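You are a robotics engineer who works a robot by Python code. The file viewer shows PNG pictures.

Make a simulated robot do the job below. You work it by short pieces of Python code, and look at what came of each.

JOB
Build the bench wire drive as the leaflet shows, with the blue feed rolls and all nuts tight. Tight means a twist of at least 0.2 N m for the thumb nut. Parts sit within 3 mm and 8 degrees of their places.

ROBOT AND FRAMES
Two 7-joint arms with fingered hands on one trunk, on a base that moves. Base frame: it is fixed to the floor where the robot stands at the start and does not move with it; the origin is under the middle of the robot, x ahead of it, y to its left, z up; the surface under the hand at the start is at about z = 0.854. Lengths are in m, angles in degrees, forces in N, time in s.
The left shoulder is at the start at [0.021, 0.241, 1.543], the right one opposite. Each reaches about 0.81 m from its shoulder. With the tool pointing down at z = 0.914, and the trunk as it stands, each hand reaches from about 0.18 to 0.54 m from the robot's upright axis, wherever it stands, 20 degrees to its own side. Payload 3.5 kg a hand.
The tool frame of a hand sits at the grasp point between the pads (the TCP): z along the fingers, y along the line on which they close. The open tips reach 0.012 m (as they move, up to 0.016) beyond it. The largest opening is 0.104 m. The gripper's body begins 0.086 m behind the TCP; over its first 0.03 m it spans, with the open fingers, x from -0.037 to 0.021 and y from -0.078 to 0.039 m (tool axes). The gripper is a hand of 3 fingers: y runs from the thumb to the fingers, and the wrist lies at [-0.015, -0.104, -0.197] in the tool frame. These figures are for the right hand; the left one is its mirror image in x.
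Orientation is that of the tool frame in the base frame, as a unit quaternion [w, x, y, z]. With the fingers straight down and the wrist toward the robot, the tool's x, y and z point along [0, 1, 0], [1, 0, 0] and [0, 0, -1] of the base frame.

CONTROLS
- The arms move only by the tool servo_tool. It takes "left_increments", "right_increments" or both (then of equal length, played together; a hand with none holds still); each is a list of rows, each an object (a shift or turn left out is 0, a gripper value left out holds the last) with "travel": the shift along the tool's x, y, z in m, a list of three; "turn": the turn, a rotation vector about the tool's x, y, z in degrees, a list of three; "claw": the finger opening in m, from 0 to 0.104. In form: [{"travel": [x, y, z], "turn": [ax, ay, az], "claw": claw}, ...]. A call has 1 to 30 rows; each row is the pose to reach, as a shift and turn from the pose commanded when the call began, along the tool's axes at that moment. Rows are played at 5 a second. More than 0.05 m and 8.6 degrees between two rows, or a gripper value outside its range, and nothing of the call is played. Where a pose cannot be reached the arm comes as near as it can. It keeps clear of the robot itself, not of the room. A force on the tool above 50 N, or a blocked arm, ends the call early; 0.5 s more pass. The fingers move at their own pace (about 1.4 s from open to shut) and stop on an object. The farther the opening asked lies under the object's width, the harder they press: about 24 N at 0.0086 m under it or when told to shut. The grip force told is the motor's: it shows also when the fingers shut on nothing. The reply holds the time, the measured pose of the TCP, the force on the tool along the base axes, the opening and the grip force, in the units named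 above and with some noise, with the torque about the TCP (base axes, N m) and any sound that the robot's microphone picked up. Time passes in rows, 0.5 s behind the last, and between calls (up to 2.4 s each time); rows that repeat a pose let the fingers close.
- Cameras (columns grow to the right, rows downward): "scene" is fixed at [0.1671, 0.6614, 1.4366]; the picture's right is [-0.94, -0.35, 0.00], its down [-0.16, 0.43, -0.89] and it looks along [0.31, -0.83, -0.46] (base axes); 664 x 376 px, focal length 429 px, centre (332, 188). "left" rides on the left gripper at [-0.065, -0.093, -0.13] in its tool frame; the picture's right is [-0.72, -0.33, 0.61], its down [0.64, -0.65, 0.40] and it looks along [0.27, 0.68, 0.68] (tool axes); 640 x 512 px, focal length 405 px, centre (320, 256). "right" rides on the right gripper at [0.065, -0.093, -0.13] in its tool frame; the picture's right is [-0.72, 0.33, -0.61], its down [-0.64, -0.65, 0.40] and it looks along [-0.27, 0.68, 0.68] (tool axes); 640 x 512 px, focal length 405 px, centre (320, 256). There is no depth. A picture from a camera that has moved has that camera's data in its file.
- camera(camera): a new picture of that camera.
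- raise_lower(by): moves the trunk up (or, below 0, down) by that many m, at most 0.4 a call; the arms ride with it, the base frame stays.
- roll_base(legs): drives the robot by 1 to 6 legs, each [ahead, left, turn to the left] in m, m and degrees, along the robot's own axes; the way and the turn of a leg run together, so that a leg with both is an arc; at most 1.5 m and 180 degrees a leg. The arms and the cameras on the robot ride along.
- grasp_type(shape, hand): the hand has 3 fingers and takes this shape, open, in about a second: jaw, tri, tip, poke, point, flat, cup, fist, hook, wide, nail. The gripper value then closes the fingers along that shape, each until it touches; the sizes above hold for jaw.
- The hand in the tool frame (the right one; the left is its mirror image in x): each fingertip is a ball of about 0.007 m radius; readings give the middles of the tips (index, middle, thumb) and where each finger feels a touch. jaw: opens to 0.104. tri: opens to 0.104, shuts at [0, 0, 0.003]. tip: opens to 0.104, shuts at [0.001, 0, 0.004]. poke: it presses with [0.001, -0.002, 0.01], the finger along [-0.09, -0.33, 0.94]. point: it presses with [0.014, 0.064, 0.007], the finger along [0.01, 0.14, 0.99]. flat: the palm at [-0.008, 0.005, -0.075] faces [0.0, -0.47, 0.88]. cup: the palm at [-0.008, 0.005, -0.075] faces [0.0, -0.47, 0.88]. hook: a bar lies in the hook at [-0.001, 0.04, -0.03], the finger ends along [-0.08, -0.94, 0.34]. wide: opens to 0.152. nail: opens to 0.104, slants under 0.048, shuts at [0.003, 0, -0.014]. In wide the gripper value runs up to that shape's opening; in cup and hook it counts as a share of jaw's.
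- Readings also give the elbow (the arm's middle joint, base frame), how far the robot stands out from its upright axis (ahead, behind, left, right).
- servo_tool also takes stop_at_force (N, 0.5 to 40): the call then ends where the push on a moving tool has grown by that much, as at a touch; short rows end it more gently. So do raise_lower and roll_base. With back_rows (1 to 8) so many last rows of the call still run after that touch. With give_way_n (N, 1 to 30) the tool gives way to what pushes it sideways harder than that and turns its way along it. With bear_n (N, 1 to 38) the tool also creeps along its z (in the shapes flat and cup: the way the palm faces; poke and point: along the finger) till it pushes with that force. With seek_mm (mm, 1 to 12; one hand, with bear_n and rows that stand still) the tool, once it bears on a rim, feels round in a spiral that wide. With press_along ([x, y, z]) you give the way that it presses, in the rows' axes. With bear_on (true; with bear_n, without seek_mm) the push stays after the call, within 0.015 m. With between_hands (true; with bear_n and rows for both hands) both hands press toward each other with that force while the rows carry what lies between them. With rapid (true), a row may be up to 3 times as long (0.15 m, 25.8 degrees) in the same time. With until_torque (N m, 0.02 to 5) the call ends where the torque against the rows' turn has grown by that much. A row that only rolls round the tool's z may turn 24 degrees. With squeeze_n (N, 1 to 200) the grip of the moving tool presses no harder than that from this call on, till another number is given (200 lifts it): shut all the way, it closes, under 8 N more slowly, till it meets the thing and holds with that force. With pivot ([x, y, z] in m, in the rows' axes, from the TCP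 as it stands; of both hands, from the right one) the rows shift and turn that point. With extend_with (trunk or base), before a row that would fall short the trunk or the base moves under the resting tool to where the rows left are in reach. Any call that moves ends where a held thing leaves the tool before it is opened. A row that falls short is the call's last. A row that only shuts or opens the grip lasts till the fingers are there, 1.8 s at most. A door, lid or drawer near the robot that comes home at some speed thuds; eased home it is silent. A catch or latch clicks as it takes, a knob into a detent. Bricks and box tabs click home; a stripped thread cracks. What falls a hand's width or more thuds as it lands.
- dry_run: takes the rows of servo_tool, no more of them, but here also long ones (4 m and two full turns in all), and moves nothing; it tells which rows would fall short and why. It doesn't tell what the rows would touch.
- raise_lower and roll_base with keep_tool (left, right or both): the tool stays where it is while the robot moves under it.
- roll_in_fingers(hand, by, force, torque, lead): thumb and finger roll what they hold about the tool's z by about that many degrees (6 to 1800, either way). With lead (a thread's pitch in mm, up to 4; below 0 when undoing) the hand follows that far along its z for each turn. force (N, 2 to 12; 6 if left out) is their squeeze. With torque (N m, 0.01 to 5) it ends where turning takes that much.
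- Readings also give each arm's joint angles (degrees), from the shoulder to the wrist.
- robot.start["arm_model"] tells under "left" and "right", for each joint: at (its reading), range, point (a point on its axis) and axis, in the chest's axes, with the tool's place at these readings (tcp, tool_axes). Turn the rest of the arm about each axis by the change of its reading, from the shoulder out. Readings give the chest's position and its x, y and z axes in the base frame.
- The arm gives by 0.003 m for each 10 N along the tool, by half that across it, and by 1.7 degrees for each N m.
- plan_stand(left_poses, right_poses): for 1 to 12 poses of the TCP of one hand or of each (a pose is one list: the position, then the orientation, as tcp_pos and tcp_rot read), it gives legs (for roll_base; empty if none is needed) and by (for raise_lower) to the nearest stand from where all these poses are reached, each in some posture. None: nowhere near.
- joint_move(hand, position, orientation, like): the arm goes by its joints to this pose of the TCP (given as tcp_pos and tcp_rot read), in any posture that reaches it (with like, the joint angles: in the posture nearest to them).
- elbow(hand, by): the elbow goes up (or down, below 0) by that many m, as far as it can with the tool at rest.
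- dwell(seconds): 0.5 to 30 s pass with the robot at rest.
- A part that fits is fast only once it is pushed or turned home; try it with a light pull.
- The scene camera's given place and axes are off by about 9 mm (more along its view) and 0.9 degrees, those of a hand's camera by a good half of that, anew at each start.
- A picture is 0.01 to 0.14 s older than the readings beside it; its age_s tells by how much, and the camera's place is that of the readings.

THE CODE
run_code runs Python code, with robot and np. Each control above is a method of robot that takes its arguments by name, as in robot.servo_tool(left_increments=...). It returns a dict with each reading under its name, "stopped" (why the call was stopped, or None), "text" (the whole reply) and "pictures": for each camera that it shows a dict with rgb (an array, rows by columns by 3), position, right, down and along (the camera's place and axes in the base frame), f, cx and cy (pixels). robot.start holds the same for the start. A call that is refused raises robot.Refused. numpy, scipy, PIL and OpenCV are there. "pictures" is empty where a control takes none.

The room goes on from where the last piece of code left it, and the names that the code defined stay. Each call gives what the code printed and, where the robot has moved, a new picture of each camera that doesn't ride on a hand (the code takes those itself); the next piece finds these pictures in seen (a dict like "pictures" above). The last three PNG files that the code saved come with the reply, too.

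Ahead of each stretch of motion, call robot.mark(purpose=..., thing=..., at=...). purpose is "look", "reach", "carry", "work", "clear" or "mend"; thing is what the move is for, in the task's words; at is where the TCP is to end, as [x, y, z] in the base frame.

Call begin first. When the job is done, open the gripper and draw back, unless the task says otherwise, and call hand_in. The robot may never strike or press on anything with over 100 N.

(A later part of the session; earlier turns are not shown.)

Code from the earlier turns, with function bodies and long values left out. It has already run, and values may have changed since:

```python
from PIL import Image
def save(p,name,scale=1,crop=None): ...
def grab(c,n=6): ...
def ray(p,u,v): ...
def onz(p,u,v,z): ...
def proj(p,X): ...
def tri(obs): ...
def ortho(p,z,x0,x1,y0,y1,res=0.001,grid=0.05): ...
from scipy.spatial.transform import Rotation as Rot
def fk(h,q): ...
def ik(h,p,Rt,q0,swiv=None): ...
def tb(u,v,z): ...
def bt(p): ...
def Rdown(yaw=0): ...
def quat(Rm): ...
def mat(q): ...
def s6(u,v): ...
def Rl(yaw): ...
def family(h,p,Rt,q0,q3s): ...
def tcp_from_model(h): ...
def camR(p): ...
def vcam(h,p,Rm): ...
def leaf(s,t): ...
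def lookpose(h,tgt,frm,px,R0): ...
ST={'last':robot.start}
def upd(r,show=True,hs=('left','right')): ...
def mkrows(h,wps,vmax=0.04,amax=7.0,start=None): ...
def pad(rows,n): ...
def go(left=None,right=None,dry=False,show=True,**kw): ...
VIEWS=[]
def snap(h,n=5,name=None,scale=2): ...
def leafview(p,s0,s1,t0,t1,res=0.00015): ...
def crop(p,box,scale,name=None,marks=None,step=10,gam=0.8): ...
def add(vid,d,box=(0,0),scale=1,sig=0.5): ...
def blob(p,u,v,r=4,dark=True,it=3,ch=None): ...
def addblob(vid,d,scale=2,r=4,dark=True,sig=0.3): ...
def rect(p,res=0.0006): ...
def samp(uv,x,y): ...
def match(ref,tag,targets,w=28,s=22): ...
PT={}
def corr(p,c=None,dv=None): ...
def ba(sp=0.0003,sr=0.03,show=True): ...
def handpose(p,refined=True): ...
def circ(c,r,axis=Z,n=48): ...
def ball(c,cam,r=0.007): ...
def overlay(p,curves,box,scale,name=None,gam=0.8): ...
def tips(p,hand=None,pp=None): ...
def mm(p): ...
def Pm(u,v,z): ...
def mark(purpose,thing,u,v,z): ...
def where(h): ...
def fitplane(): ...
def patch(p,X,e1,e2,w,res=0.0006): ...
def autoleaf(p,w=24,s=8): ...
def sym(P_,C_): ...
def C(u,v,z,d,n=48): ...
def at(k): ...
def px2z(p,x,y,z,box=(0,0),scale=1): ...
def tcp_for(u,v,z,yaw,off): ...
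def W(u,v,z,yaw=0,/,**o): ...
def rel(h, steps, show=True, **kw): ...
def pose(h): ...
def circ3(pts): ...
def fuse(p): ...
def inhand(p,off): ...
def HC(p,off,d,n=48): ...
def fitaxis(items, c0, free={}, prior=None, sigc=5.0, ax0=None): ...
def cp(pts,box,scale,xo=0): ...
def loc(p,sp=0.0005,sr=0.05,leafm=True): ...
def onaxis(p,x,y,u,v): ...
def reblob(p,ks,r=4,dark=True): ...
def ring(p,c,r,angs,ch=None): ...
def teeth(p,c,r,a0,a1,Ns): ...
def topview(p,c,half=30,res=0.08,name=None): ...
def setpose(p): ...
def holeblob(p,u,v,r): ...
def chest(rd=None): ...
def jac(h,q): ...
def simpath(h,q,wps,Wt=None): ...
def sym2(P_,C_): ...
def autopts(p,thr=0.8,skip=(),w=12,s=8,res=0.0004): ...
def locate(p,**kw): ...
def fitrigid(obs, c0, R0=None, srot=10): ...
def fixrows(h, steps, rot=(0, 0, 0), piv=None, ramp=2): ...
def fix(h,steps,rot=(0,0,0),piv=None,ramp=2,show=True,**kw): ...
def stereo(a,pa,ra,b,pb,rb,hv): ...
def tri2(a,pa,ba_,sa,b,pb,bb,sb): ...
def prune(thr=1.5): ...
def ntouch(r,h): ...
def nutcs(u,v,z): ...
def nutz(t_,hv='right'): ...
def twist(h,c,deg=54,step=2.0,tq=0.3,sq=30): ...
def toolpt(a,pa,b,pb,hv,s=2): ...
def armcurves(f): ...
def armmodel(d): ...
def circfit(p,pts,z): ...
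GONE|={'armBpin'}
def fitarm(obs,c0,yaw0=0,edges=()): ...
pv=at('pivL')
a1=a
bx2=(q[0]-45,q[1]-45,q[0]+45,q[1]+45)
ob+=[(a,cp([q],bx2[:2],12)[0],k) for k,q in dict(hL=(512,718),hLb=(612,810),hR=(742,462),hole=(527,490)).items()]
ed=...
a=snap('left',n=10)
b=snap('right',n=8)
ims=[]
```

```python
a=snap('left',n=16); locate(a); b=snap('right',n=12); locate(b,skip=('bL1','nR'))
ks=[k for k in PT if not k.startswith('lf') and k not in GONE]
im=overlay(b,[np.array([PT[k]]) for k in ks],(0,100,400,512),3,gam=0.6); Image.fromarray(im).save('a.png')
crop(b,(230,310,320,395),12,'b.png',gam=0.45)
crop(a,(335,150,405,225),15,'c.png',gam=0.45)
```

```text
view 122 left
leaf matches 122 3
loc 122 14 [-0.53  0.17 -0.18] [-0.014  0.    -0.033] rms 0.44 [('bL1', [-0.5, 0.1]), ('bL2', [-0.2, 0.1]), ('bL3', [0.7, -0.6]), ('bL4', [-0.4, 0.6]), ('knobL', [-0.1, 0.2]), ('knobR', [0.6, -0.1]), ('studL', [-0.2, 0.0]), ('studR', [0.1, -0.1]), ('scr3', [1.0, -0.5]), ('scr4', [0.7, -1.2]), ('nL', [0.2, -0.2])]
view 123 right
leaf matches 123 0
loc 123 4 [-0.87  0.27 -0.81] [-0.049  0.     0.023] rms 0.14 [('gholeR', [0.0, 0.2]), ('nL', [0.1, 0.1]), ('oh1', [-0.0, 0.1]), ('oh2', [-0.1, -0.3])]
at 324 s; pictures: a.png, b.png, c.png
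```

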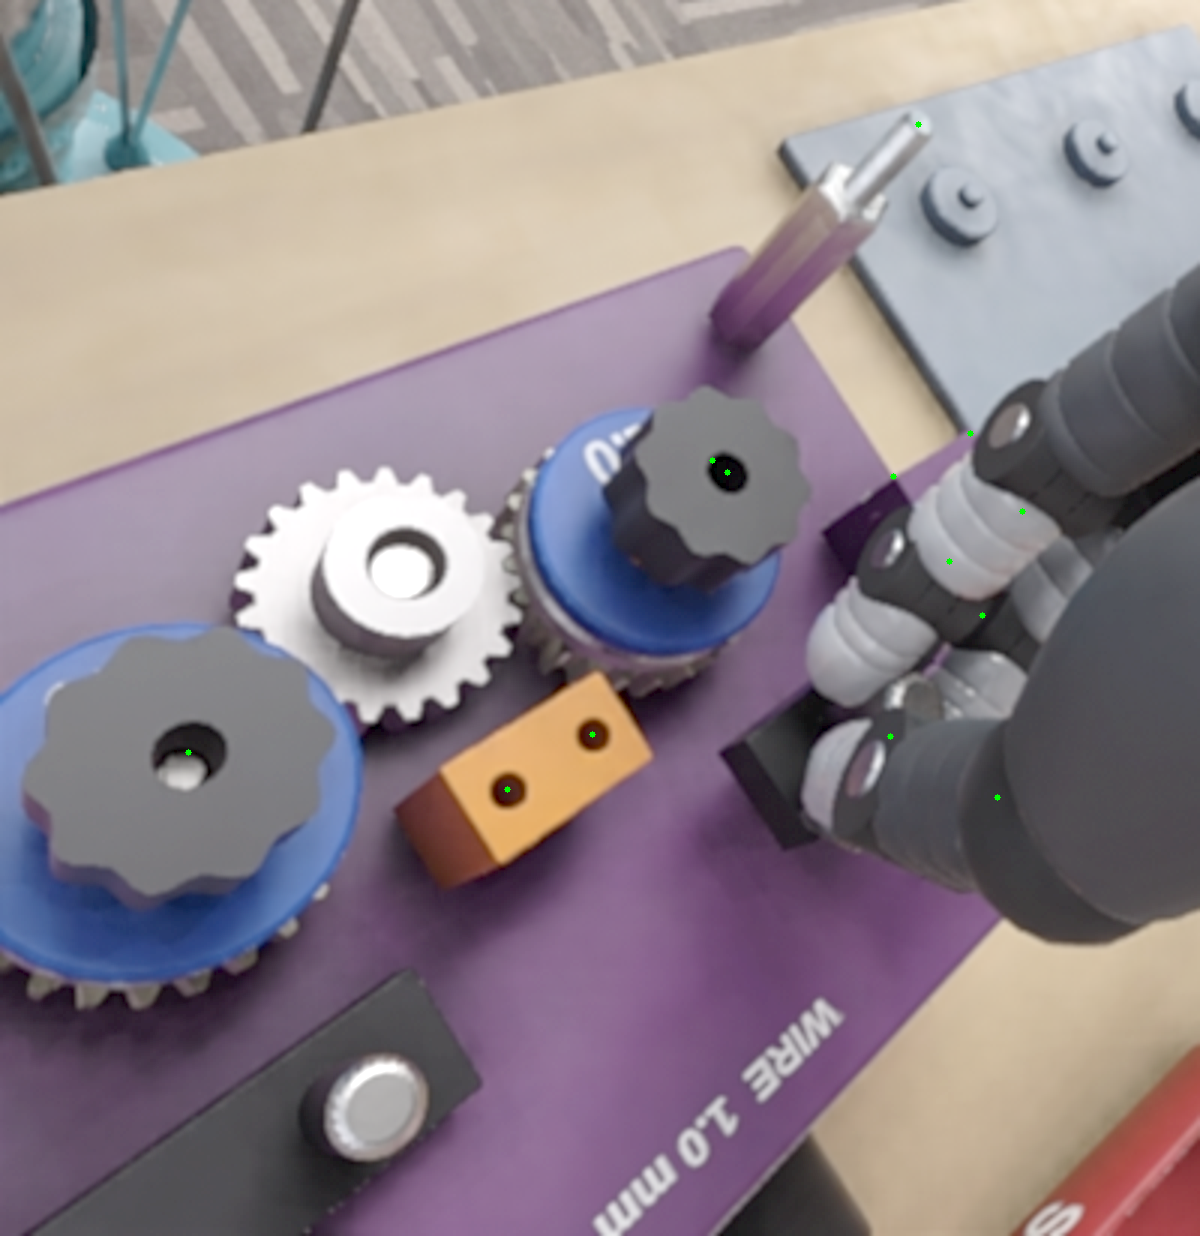

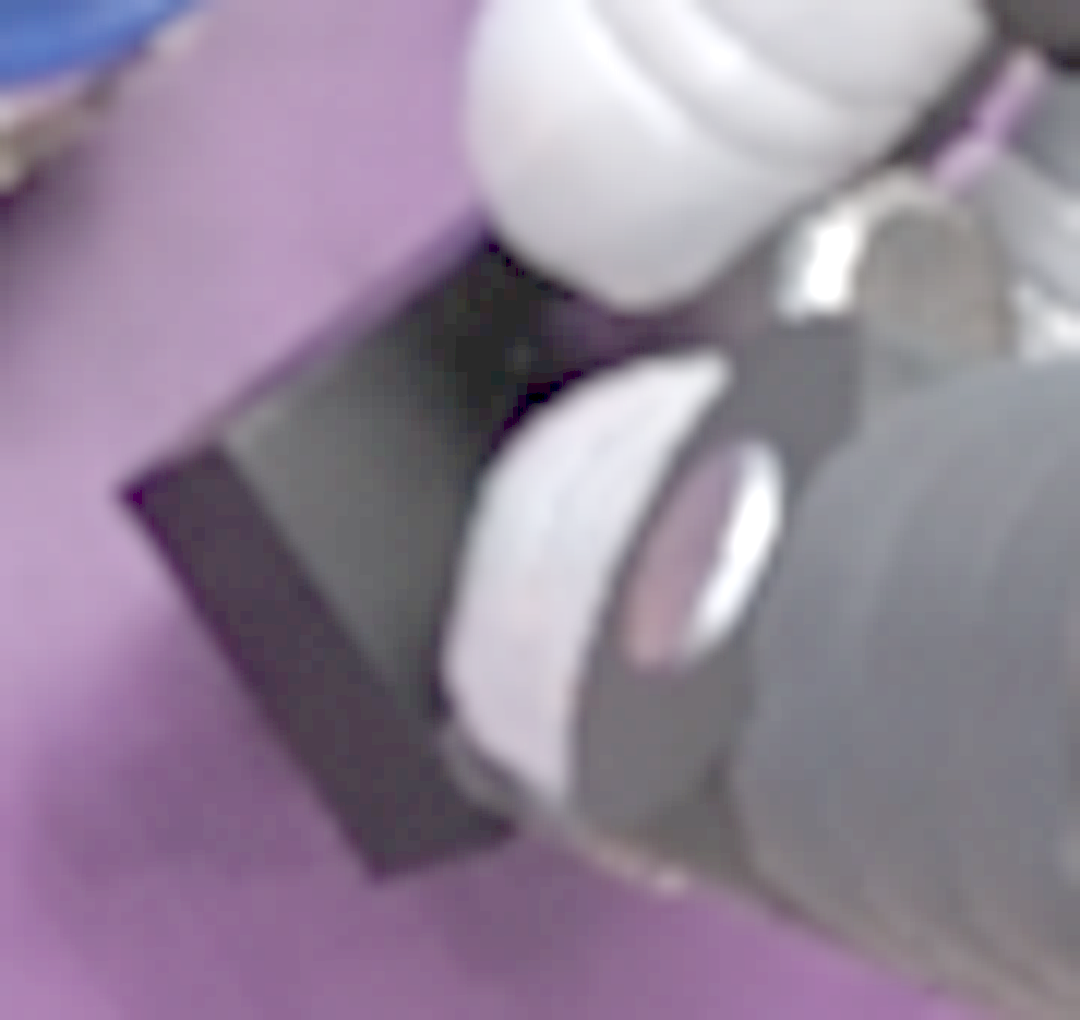

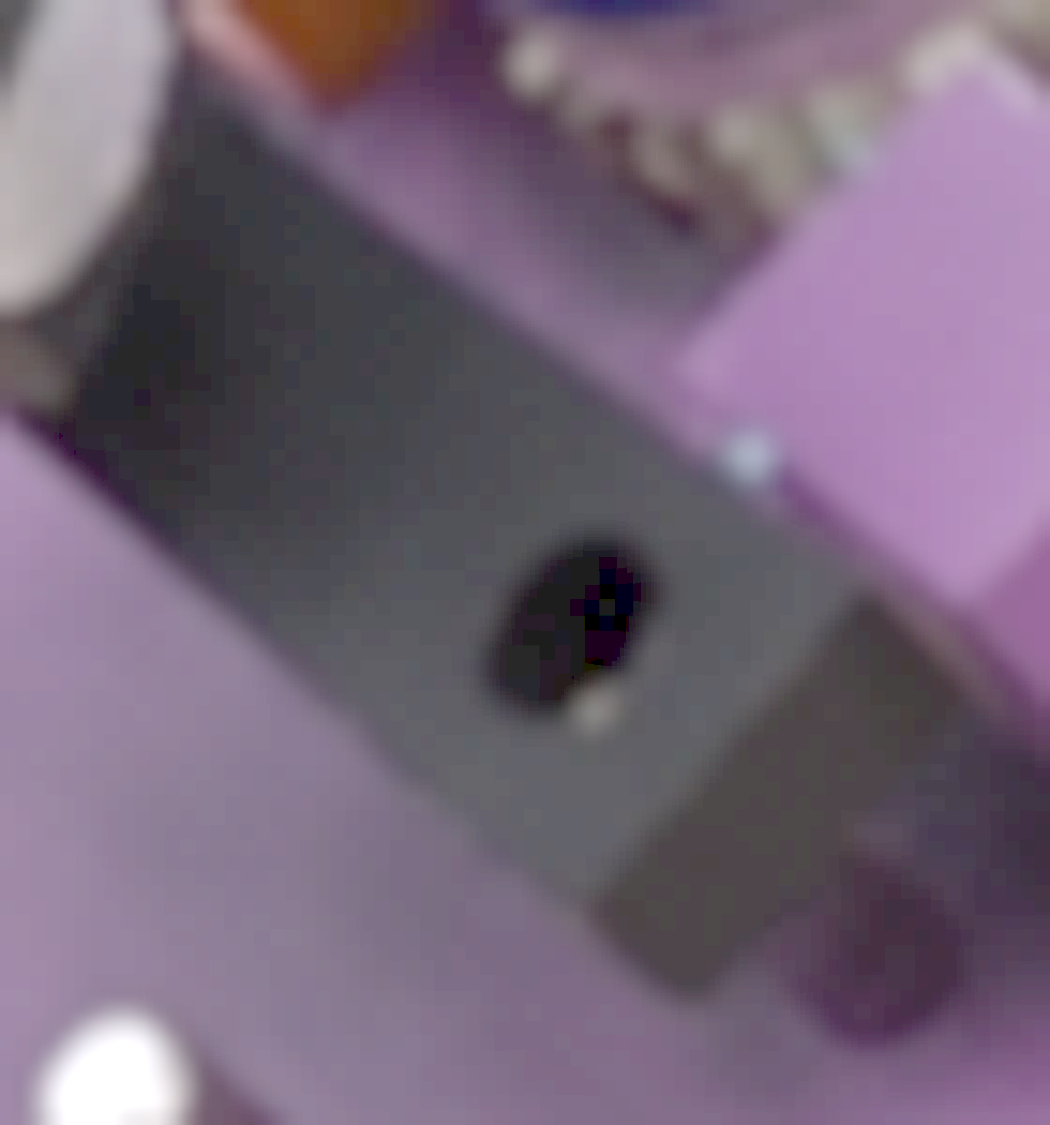

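```python
add(b['id'],{'nR':(190,755),'studL':(919,123),'bL4':(893,476),'bL1':(971,432)},(0,100),3,sig=0.6); loc(b); print(mm(handpose(b)[0]))
print('A corners',px2z(b,408,968,931.3,(0,100),3),px2z(b,484,1083,931.3,(0,100),3),'A pin',[px2z(b,381,1104,z,(0,100),3) for z in (951.3,952.3)])
v97=VIEWS[97]; print('A pin stereo',tri2(b,(381,1104),(0,100),3,a1,(972,27),(0,0),2))
ob=[(b,cp([q],(230,310),12)[0],k) for k,q in dict(pR=(215,440),pRb=(115,492),pLb=(373,886),pin=(925,285)).items()]
ob+=[(a,cp([q],(335,150),15)[0],k) for k,q in dict(hL=(585,915),hLb=(697,1008),hR=(872,590),hole=(570,627)).items()]
ed=[(a,cp([(20,415)],(335,150),15)[0],'hL','pL'),(a,cp([(290,165)],(335,150),15)[0],'hR','pR'),(a,cp([(680,455)],(335,150),15)[0],'hR','pR'),(a,cp([(930,760)],(335,150),15)[0],'hRb','hLb'),(b,cp([(490,235)],(230,310),12)[0],'pR','hR')]
fB,xB=fitarm(ob,(438.3,9,950),180,ed)
t0,Rm=handpose(b)
for zz in (8,10,12,14): print(zz,(Rm.T@(Pm(*fB((0,46.2,zz)))-t0)*1000).round(2))
```

```text
leaf matches 123 0
loc 123 8 [-0.94  0.21 -0.69] [-0.078  0.006  0.023] rms 0.26 [('gholeR', [0.1, 0.1]), ('nL', [0.1, 0.0]), ('oh1', [-0.0, 0.1]), ('oh2', [-0.1, -0.2]), ('nR', [-0.5, -0.6]), ('studL', [-0.1, 0.4]), ('bL4', [0.2, 0.2]), ('bL1', [-0.2, 0.3])]
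[438.9 -36.7 966. ]
A corners [428.8 -95.5 931.3] [446.3 -95.5 931.3] A pin [array([ 437.3, -108.8,  951.3]), array([ 437.2, -108.9,  952.3])]
A pin stereo [ 437.1744 -108.7006  950.0678]
hole [437.19   9.62 949.62] holeb [437.19   9.23 940.66] pin [437.88 -36.53 951.61] rot [-2.48  0.03  0.85] dims [  8.43   8.96 -11.12  59.34  20.68] sd [0.11 0.48 0.46 1.   0.43 0.16] res [ 1.1 -0.  -0.2  0.5 -0.1 -0.3 -0.1  0.1 -0.  -0.1 -0.2  0.3 -0.   0.2  0.3  0.1 -0.4  0.7  0.4  0.4 -0.1]
8 [0.6  1.29 6.29]
10 [0.63 1.24 4.29]
12 [0.66 1.18 2.3 ]
14 [0.7  1.12 0.3 ]
at 324 s; pictures: none, as the robot has not moved
```

```python
r=rel('right',[(0.6,-0.4,0.3),(1.2,-0.8,0.3),(1.2,-0.8,0.2)])
a=snap('left',n=10); locate(a); b=snap('right',n=8); locate(b,skip=('bL1','nR')); print(mm(handpose(b)[0]))
overlay(a,[(C(pv[0],pv[1],949.6,8.4,24),4),(C(pv[0],pv[1],922.3,8,24),3)],(335,150,405,225),15,'c.png',gam=0.45)
crop(b,(230,310,320,395),12,'b.png',gam=0.45)
```

```text
t 325.0 stopped: None
  right [ 0.4398 -0.0382  0.9652] yaw 111.7 z [-0.005 -0.075 -0.997] F [-0.2  1.9 -1.2] M [-0.01, -0.02, -0.02] open 0.0001 grip 5.4 q [49.6, 11.6, -49.4, 71.5, 72.5, -88.2, -68.8] elb [ 0.269 -0.28   1.15 ]
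  extra {'right_touch': [[0.0037, 0.0043, 0.0037], [-0.0043, 0.0043, 0.0047], [-0.0005, -0.0032, 0.003]], "right joints allow a turn about the tool's z of": [140.0, -60.0]}
view 124 left
leaf matches 124 3
loc 124 14 [-0.43  0.2  -0.24] [ 0.007 -0.009 -0.053] rms 0.62 [('bL1', [-0.4, 0.2]), ('bL2', [-0.0, 0.0]), ('bL3', [1.8, -1.7]), ('bL4', [-0.0, 0.2]), ('knobL', [-0.2, 0.3]), ('knobR', [0.5, -0.2]), ('studL', [-0.1, 0.1]), ('studR', [-0.2, -0.2]), ('scr3', [1.0, -0.5]), ('scr4', [0.6, -1.4]), ('nL', [0.1, -0.1])]
view 125 right
leaf matches 125 0
loc 125 6 [-0.22 -0.03 -0.35] [-0.042  0.     0.041] rms 0.17 [('bL4', [-0.0, -0.0]), ('gholeR', [-0.0, 0.4]), ('studL', [0.2, 0.3]), ('nL', [0.1, -0.1]), ('oh1', [-0.0, 0.1]), ('oh2', [-0.1, -0.2])]
[439.7 -37.7 965.5]
at 325 s; pictures: scene, c.png, b.png
```

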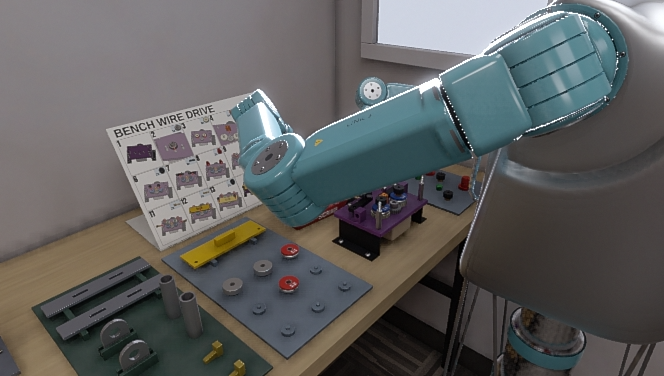

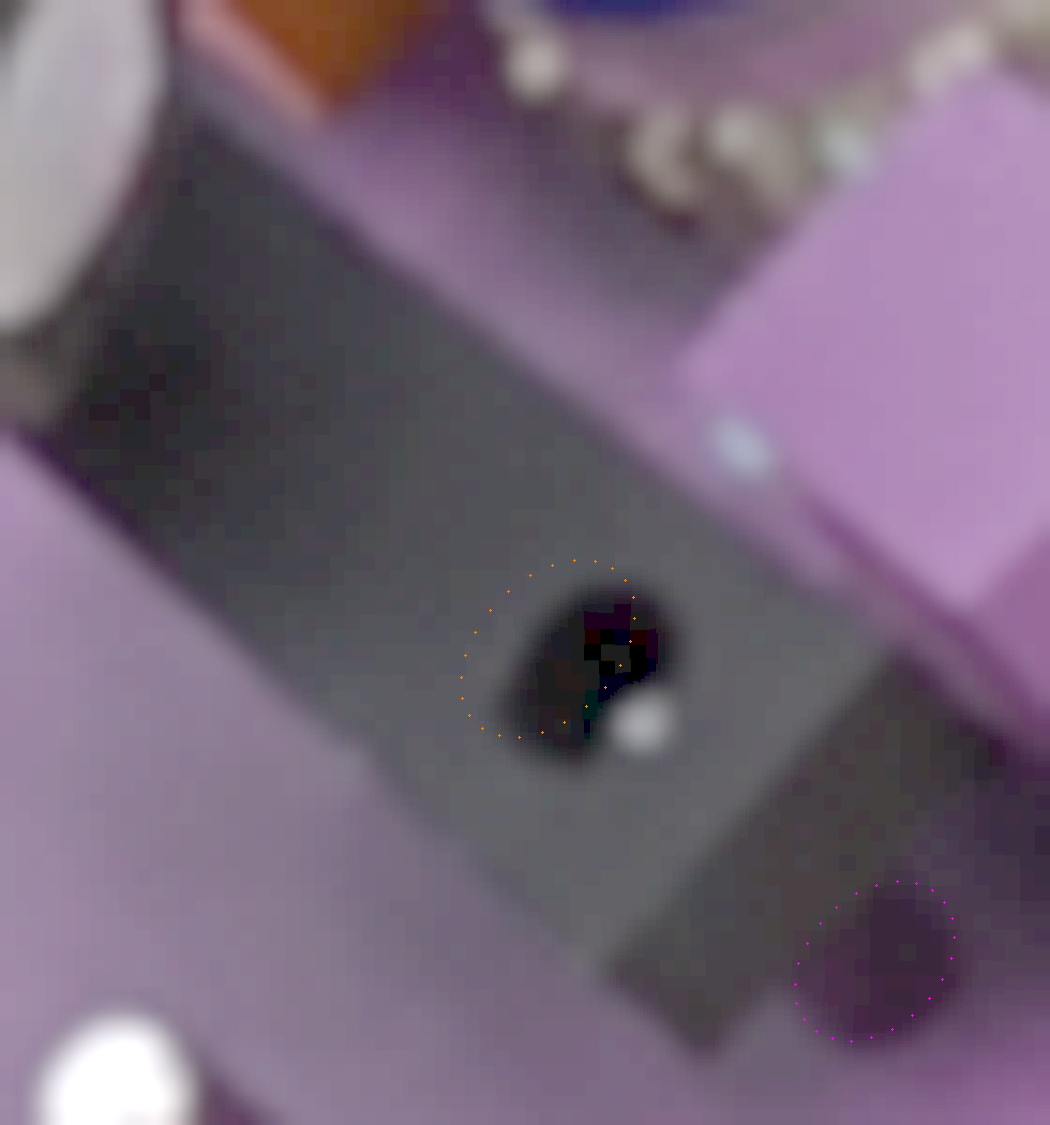

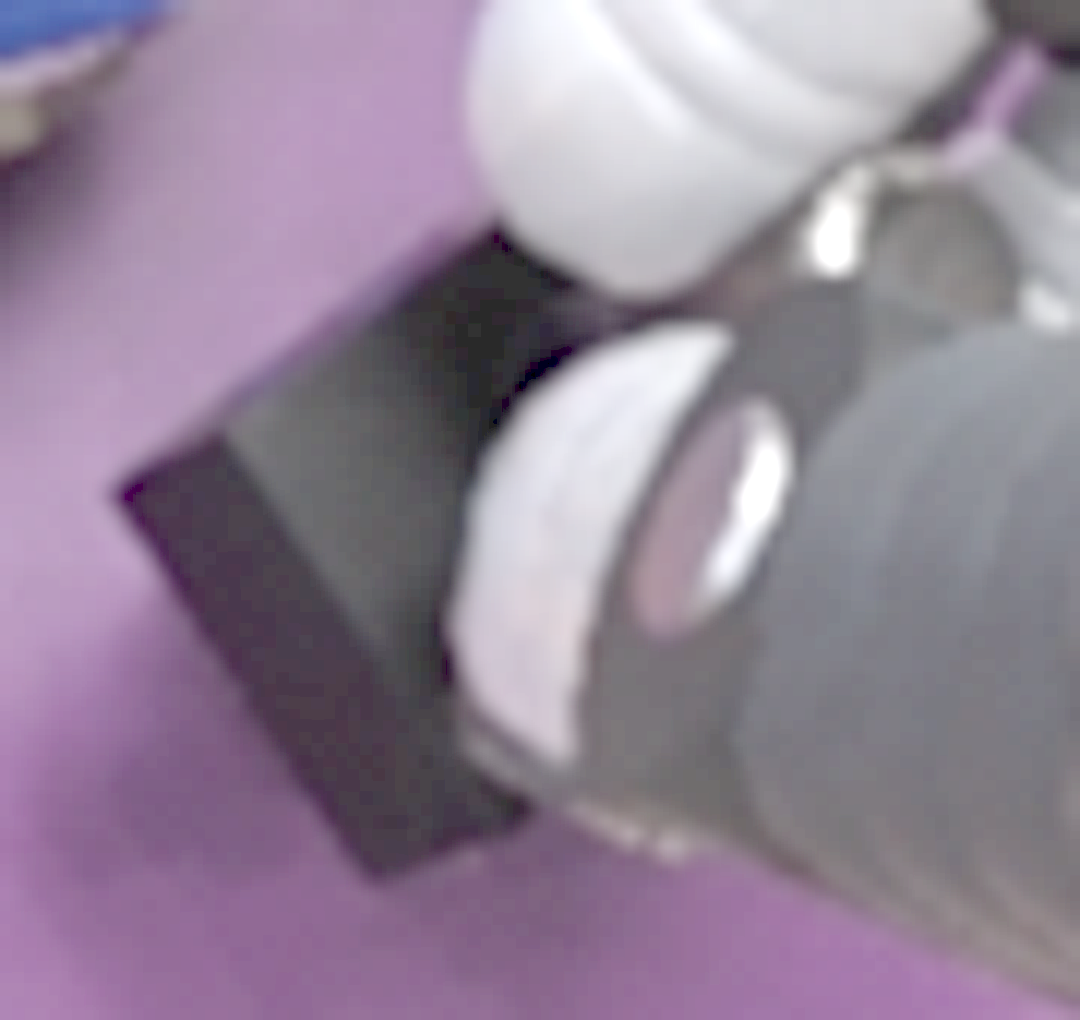

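```python
r=fix('right',[(-0.3,0.5,0),(-0.6,0.8,-0.5),(-0.6,0.8,-2.5),(-0.6,0.8,-4.5),(-0.6,0.8,-6.5)],rot=(4,0,0),piv=(438.35,9.07,940),ramp=2,stop_at_force=4)
a=snap('left',n=6); locate(a); b=snap('right',n=6); locate(b,skip=('bL1','nR')); print(mm(handpose(b)[0]))
overlay(a,[(C(pv[0],pv[1],940.3,8.4,24),4),(C(pv[0],pv[1],922.3,8,24),3)],(335,150,415,235),12,'c.png',gam=0.45)
crop(b,(230,310,320,395),12,'b.png',gam=0.45)
```

```text
t 326.4 stopped: None
  right [ 0.4391 -0.0383  0.9555] yaw 111.4 z [-0.006 -0.007 -1.   ] F [-0.6  0.3 -1.3] M [0.01, 0.01, 0.02] open 0.0001 grip 5.6 q [47.6, 12.5, -47.7, 70.6, 74.4, -86.0, -72.8] elb [ 0.26  -0.287  1.144]
  extra {'right_touch': [[0.0041, 0.0032, 0.0038], [-0.0059, 0.0039, 0.0046], [0.0003, -0.0029, 0.0032]], "right joints allow a turn about the tool's z of": [140.0, -60.0]}
view 126 left
leaf matches 126 3
loc 126 15 [-0.45  0.16 -0.17] [ 0.003 -0.015 -0.057] rms 0.69 [('bL1', [-0.3, 0.2]), ('bL2', [-0.0, 0.1]), ('bL3', [2.2, -1.9]), ('bL4', [0.3, 0.2]), ('knobL', [-0.1, 0.2]), ('knobR', [0.4, -0.0]), ('studL', [-0.2, 0.2]), ('studR', [-0.2, -0.2]), ('scr3', [0.9, -0.5]), ('scr4', [0.7, -1.3]), ('nL', [0.3, -0.1]), ('nR', [-0.7, 1.0])]
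view 127 right
leaf matches 127 0
loc 127 5 [-0.34  0.47 -0.29] [-0.048 -0.013  0.024] rms 0.28 [('gholeR', [-0.1, 0.2]), ('studL', [-0.6, 0.4]), ('nL', [0.2, -0.1]), ('oh1', [-0.0, 0.3]), ('oh2', [-0.1, -0.3])]
[439.8 -38.6 955. ]
at 326 s; pictures: scene, c.png, b.png
```

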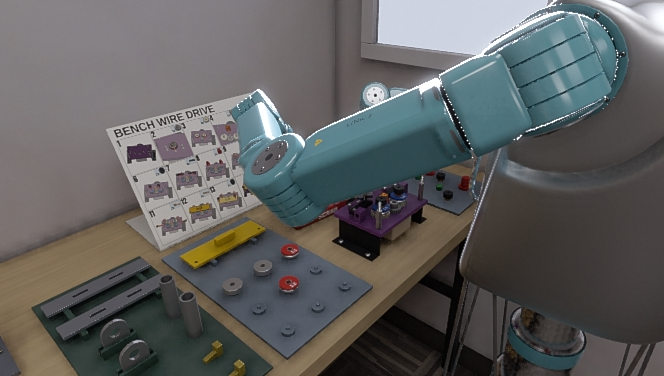

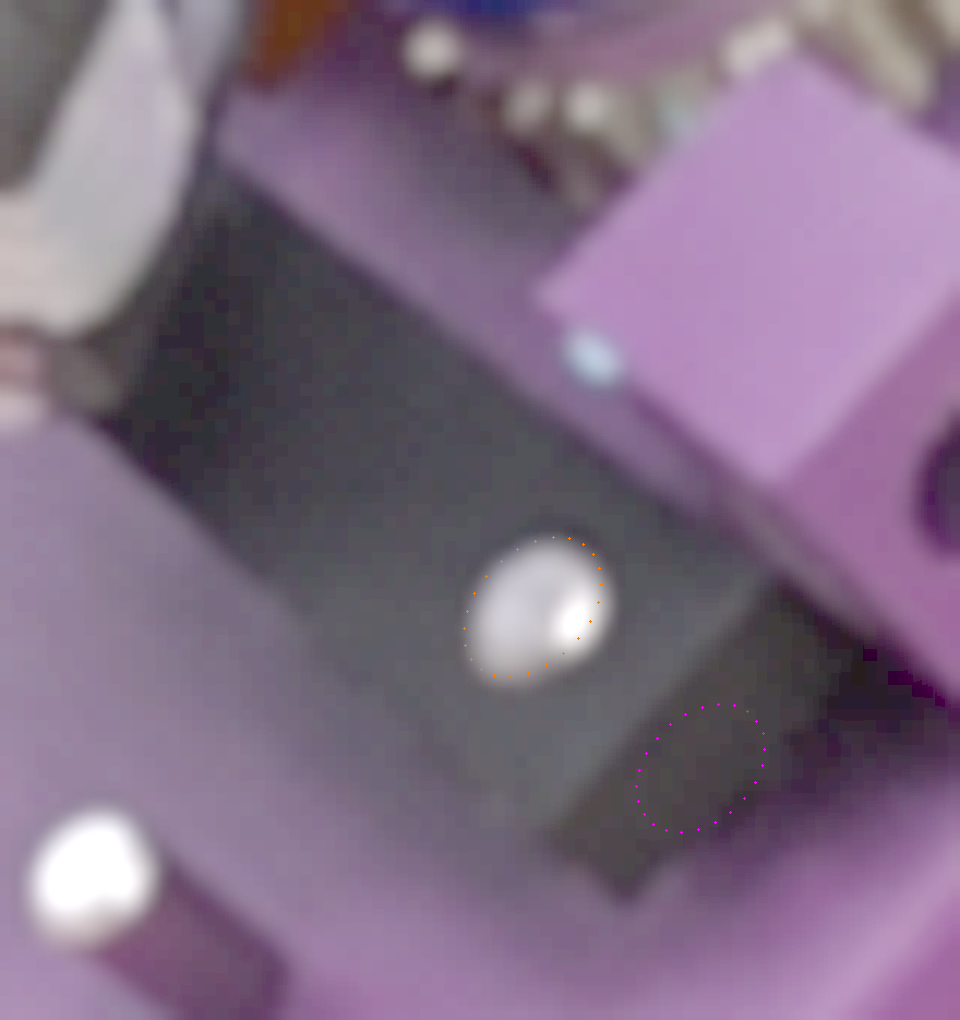

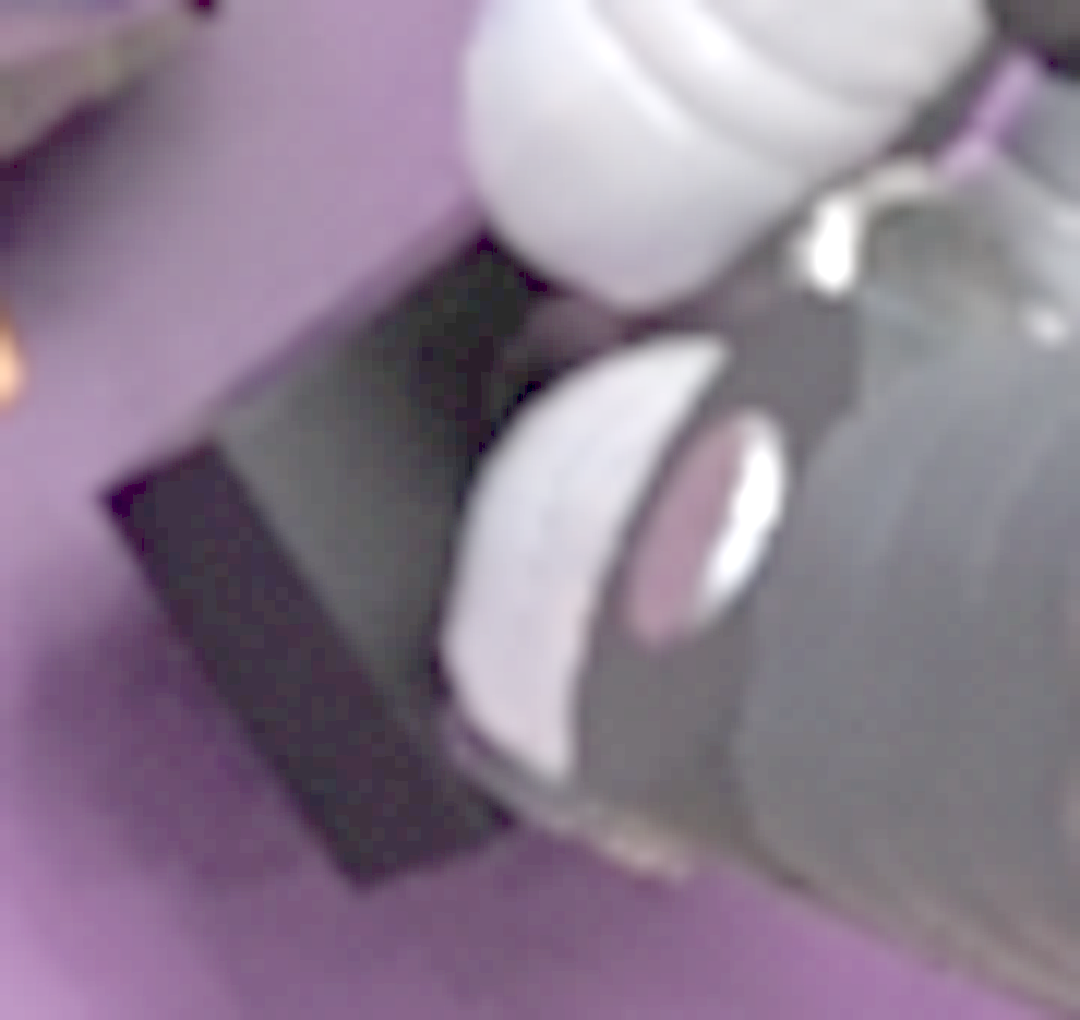

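```python
r=rel('right',[(-0.7,0.2,-d) for d in (3,6,8,9.5,10.5,11.5)],stop_at_force=3)
a=snap('left',n=6); locate(a,skip=('bL3',)); b=snap('right',n=6); locate(b,skip=('bL1','nR')); print(mm(handpose(b)[0]))
Rn=Rot.from_euler('z',179.25,degrees=True)
fN=lambda q:np.array([438.35,9.07,931.3])+Rn.apply(q)
overlay(a,armcurves(fN),(335,150,415,235),12,'c.png',gam=0.45)
overlay(b,armcurves(fN),(230,310,320,395),12,'b.png',gam=0.45)
```

```text
t 327.8 stopped: None
  right [ 0.4384 -0.0387  0.9457] yaw 111.4 z [-0.006 -0.007 -1.   ] F [-0.9 -0.9  1.7] M [-0.02, 0.0, -0.01] open 0.0001 grip 5.4 q [46.9, 12.2, -48.0, 69.4, 74.0, -85.0, -74.0] elb [ 0.256 -0.281  1.141]
  extra {'right_touch': [[0.0041, 0.0034, 0.0048], [-0.0043, 0.0034, 0.0057], [-0.0005, -0.0039, 0.003]], "right joints allow a turn about the tool's z of": [130.0, -60.0]}
view 128 left
leaf matches 128 3
loc 128 14 [-0.48  0.08 -0.14] [-0.025  0.002 -0.035] rms 0.60 [('bL1', [-0.4, 0.1]), ('bL2', [0.1, -0.1]), ('bL4', [0.2, 0.1]), ('bR1', [2.2, -0.8]), ('knobL', [-0.4, 0.2]), ('knobR', [0.3, -0.1]), ('studL', [-0.2, 0.0]), ('studR', [0.1, 0.0]), ('scr3', [0.8, -1.3]), ('scr4', [0.6, -1.1]), ('nL', [0.1, -0.1])]
view 129 right
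leaf matches 129 0
loc 129 4 [-0.16  0.21  0.11] [-0.003 -0.016  0.003] rms 0.07 [('gholeR', [-0.1, 0.0]), ('nL', [-0.1, -0.0]), ('oh1', [-0.1, -0.0]), ('oh2', [0.1, 0.0])]
[438.7 -38.7 945.7]
at 328 s; pictures: scene, c.png, b.png
```

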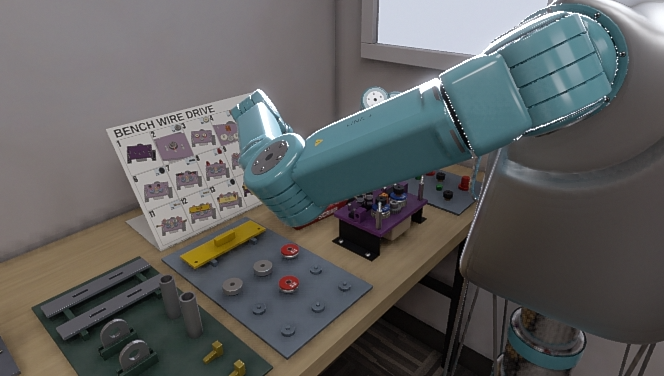

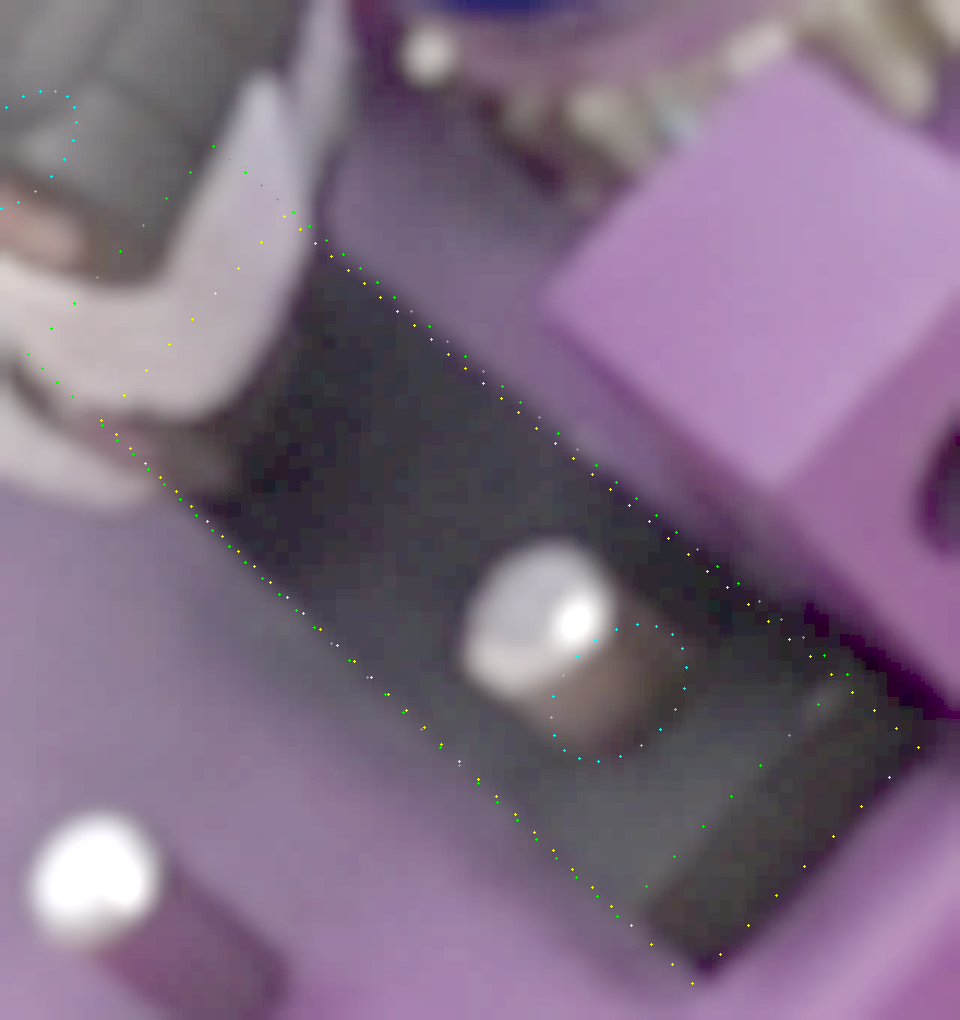

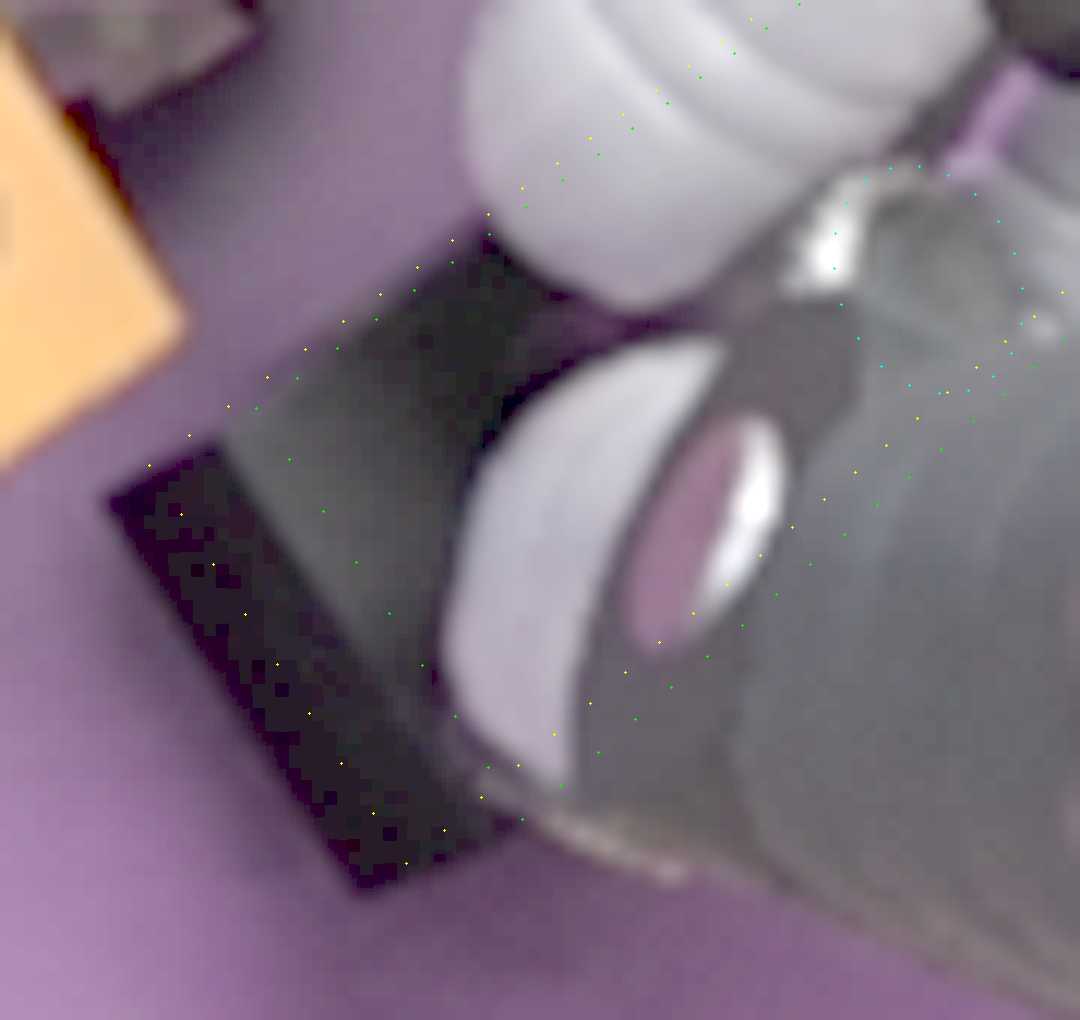

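```python
mark('clear','pressure arm',438.7,-38.7,975)
r=rel('right',[(0,0,1.5,0.011),(0,0,1.5,0.011),(0,0,12,0.011),(0,0,32,0.011)])
mark('reach','red knob',480.9,-418.6,890)
path=[W(450,-110,1005,85,claw=0.04),W(470,-280,990,35),W(480,-400,945,5),W(480.9,-418.6,918,0,v=0.02)]
for w,o in zip(path,simpath('right',ST['last']['right_joint angles'],path)): print(mm(w[0]),o)
r=go(right=path,left=[W(500,150,1005,-95,n=8)])
b=snap('right',name='a.png'); a=snap('left',name='b.png'); locate(a,skip=('bL3',)); locate(b); print(mm(handpose(b)[0]))
```

```text
t 329.1 stopped: None
  right [ 0.4374 -0.0378  0.9756] yaw 111.3 z [-0.006 -0.007 -1.   ] F [-1.1 -0.5  0.4] M [-0.03, 0.0, 0.05] open 0.0094 grip 0.1 q [48.5, 13.0, -47.0, 73.7, 74.9, -88.0, -69.8] elb [ 0.266 -0.288  1.149]
  extra {"right joints allow a turn about the tool's z of": [140.0, -100.0]}
[ 450. -110. 1005.] (array([ 40.8,  26.6, -37.8,  92.3,  70.7, -82. , -46.3]), array([ 225.3, -360.5, 1138.1]))
[ 470. -280.  990.] (array([ 21.2,  43.8, -19.3, 103.4,  55.6, -67.7, -11.8]), array([ 132.9, -443.4, 1138.5]))
[ 480. -400.  945.] (array([ 11.9,  44.8,  -9.1,  94.6,  42.5, -59.2,   5.4]), array([  98.7, -450.7, 1132.6]))
[ 480.9 -418.6  918. ] (array([ 11.1,  42.8,  -8.6,  89.6,  39.1, -55.6,   7.2]), array([  96.9, -443. , 1124.7]))
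t 333.4 stopped: None
  left [0.4996 0.1503 1.0059] yaw -95.3 z [ 0.001  0.004 -1.   ] F [-0.3 -0.2 -0.3] M [-0.01, -0.01, 0.01] open 0.0546 grip 0.0 q [57.9, 29.8, -54.4, 70.2, 90.5, -78.8, -67.8] elb [0.271 0.37  1.2  ]
  right [ 0.4812 -0.4199  0.9175] yaw -0.1 z [ 0.003  0.001 -1.   ] F [ 1.3 -1.2  0.5] M [0.01, 0.0, 0.01] open 0.0378 grip 0.1 q [11.2, 43.7, -9.4, 89.4, 39.7, -54.9, 7.8] elb [ 0.094 -0.448  1.125]
  extra {"left joints allow a turn about the tool's z of": [50.0, -240.0], "right joints allow a turn about the tool's z of": [140.0, -80.0]}
view 130 right
view 131 left
leaf matches 131 11
loc 131 21 [-0.47 -0.06  0.35] [0.023 0.002 0.031] rms 0.33 [('bL1', [-0.1, 0.0]), ('bL2', [1.3, 0.6]), ('knobL', [-0.4, 0.4]), ('knobR', [0.0, 0.0]), ('pivR', [-0.1, -0.2]), ('studL', [-0.2, 0.0]), ('nL', [0.1, -0.1]), ('nR', [0.2, -0.1]), ('oh1', [-0.2, 0.0]), ('oh2', [0.1, -0.0])]
leaf matches 130 0
loc 130 2 [-0.2   0.35 -0.11] [-0.002 -0.018 -0.029] rms 0.10 [('tubeA', [-0.2, -0.0]), ('nut4', [0.1, 0.0])]
[ 480.2 -419.6  917.8]
at 333 s; pictures: scene, a.png, b.png
```

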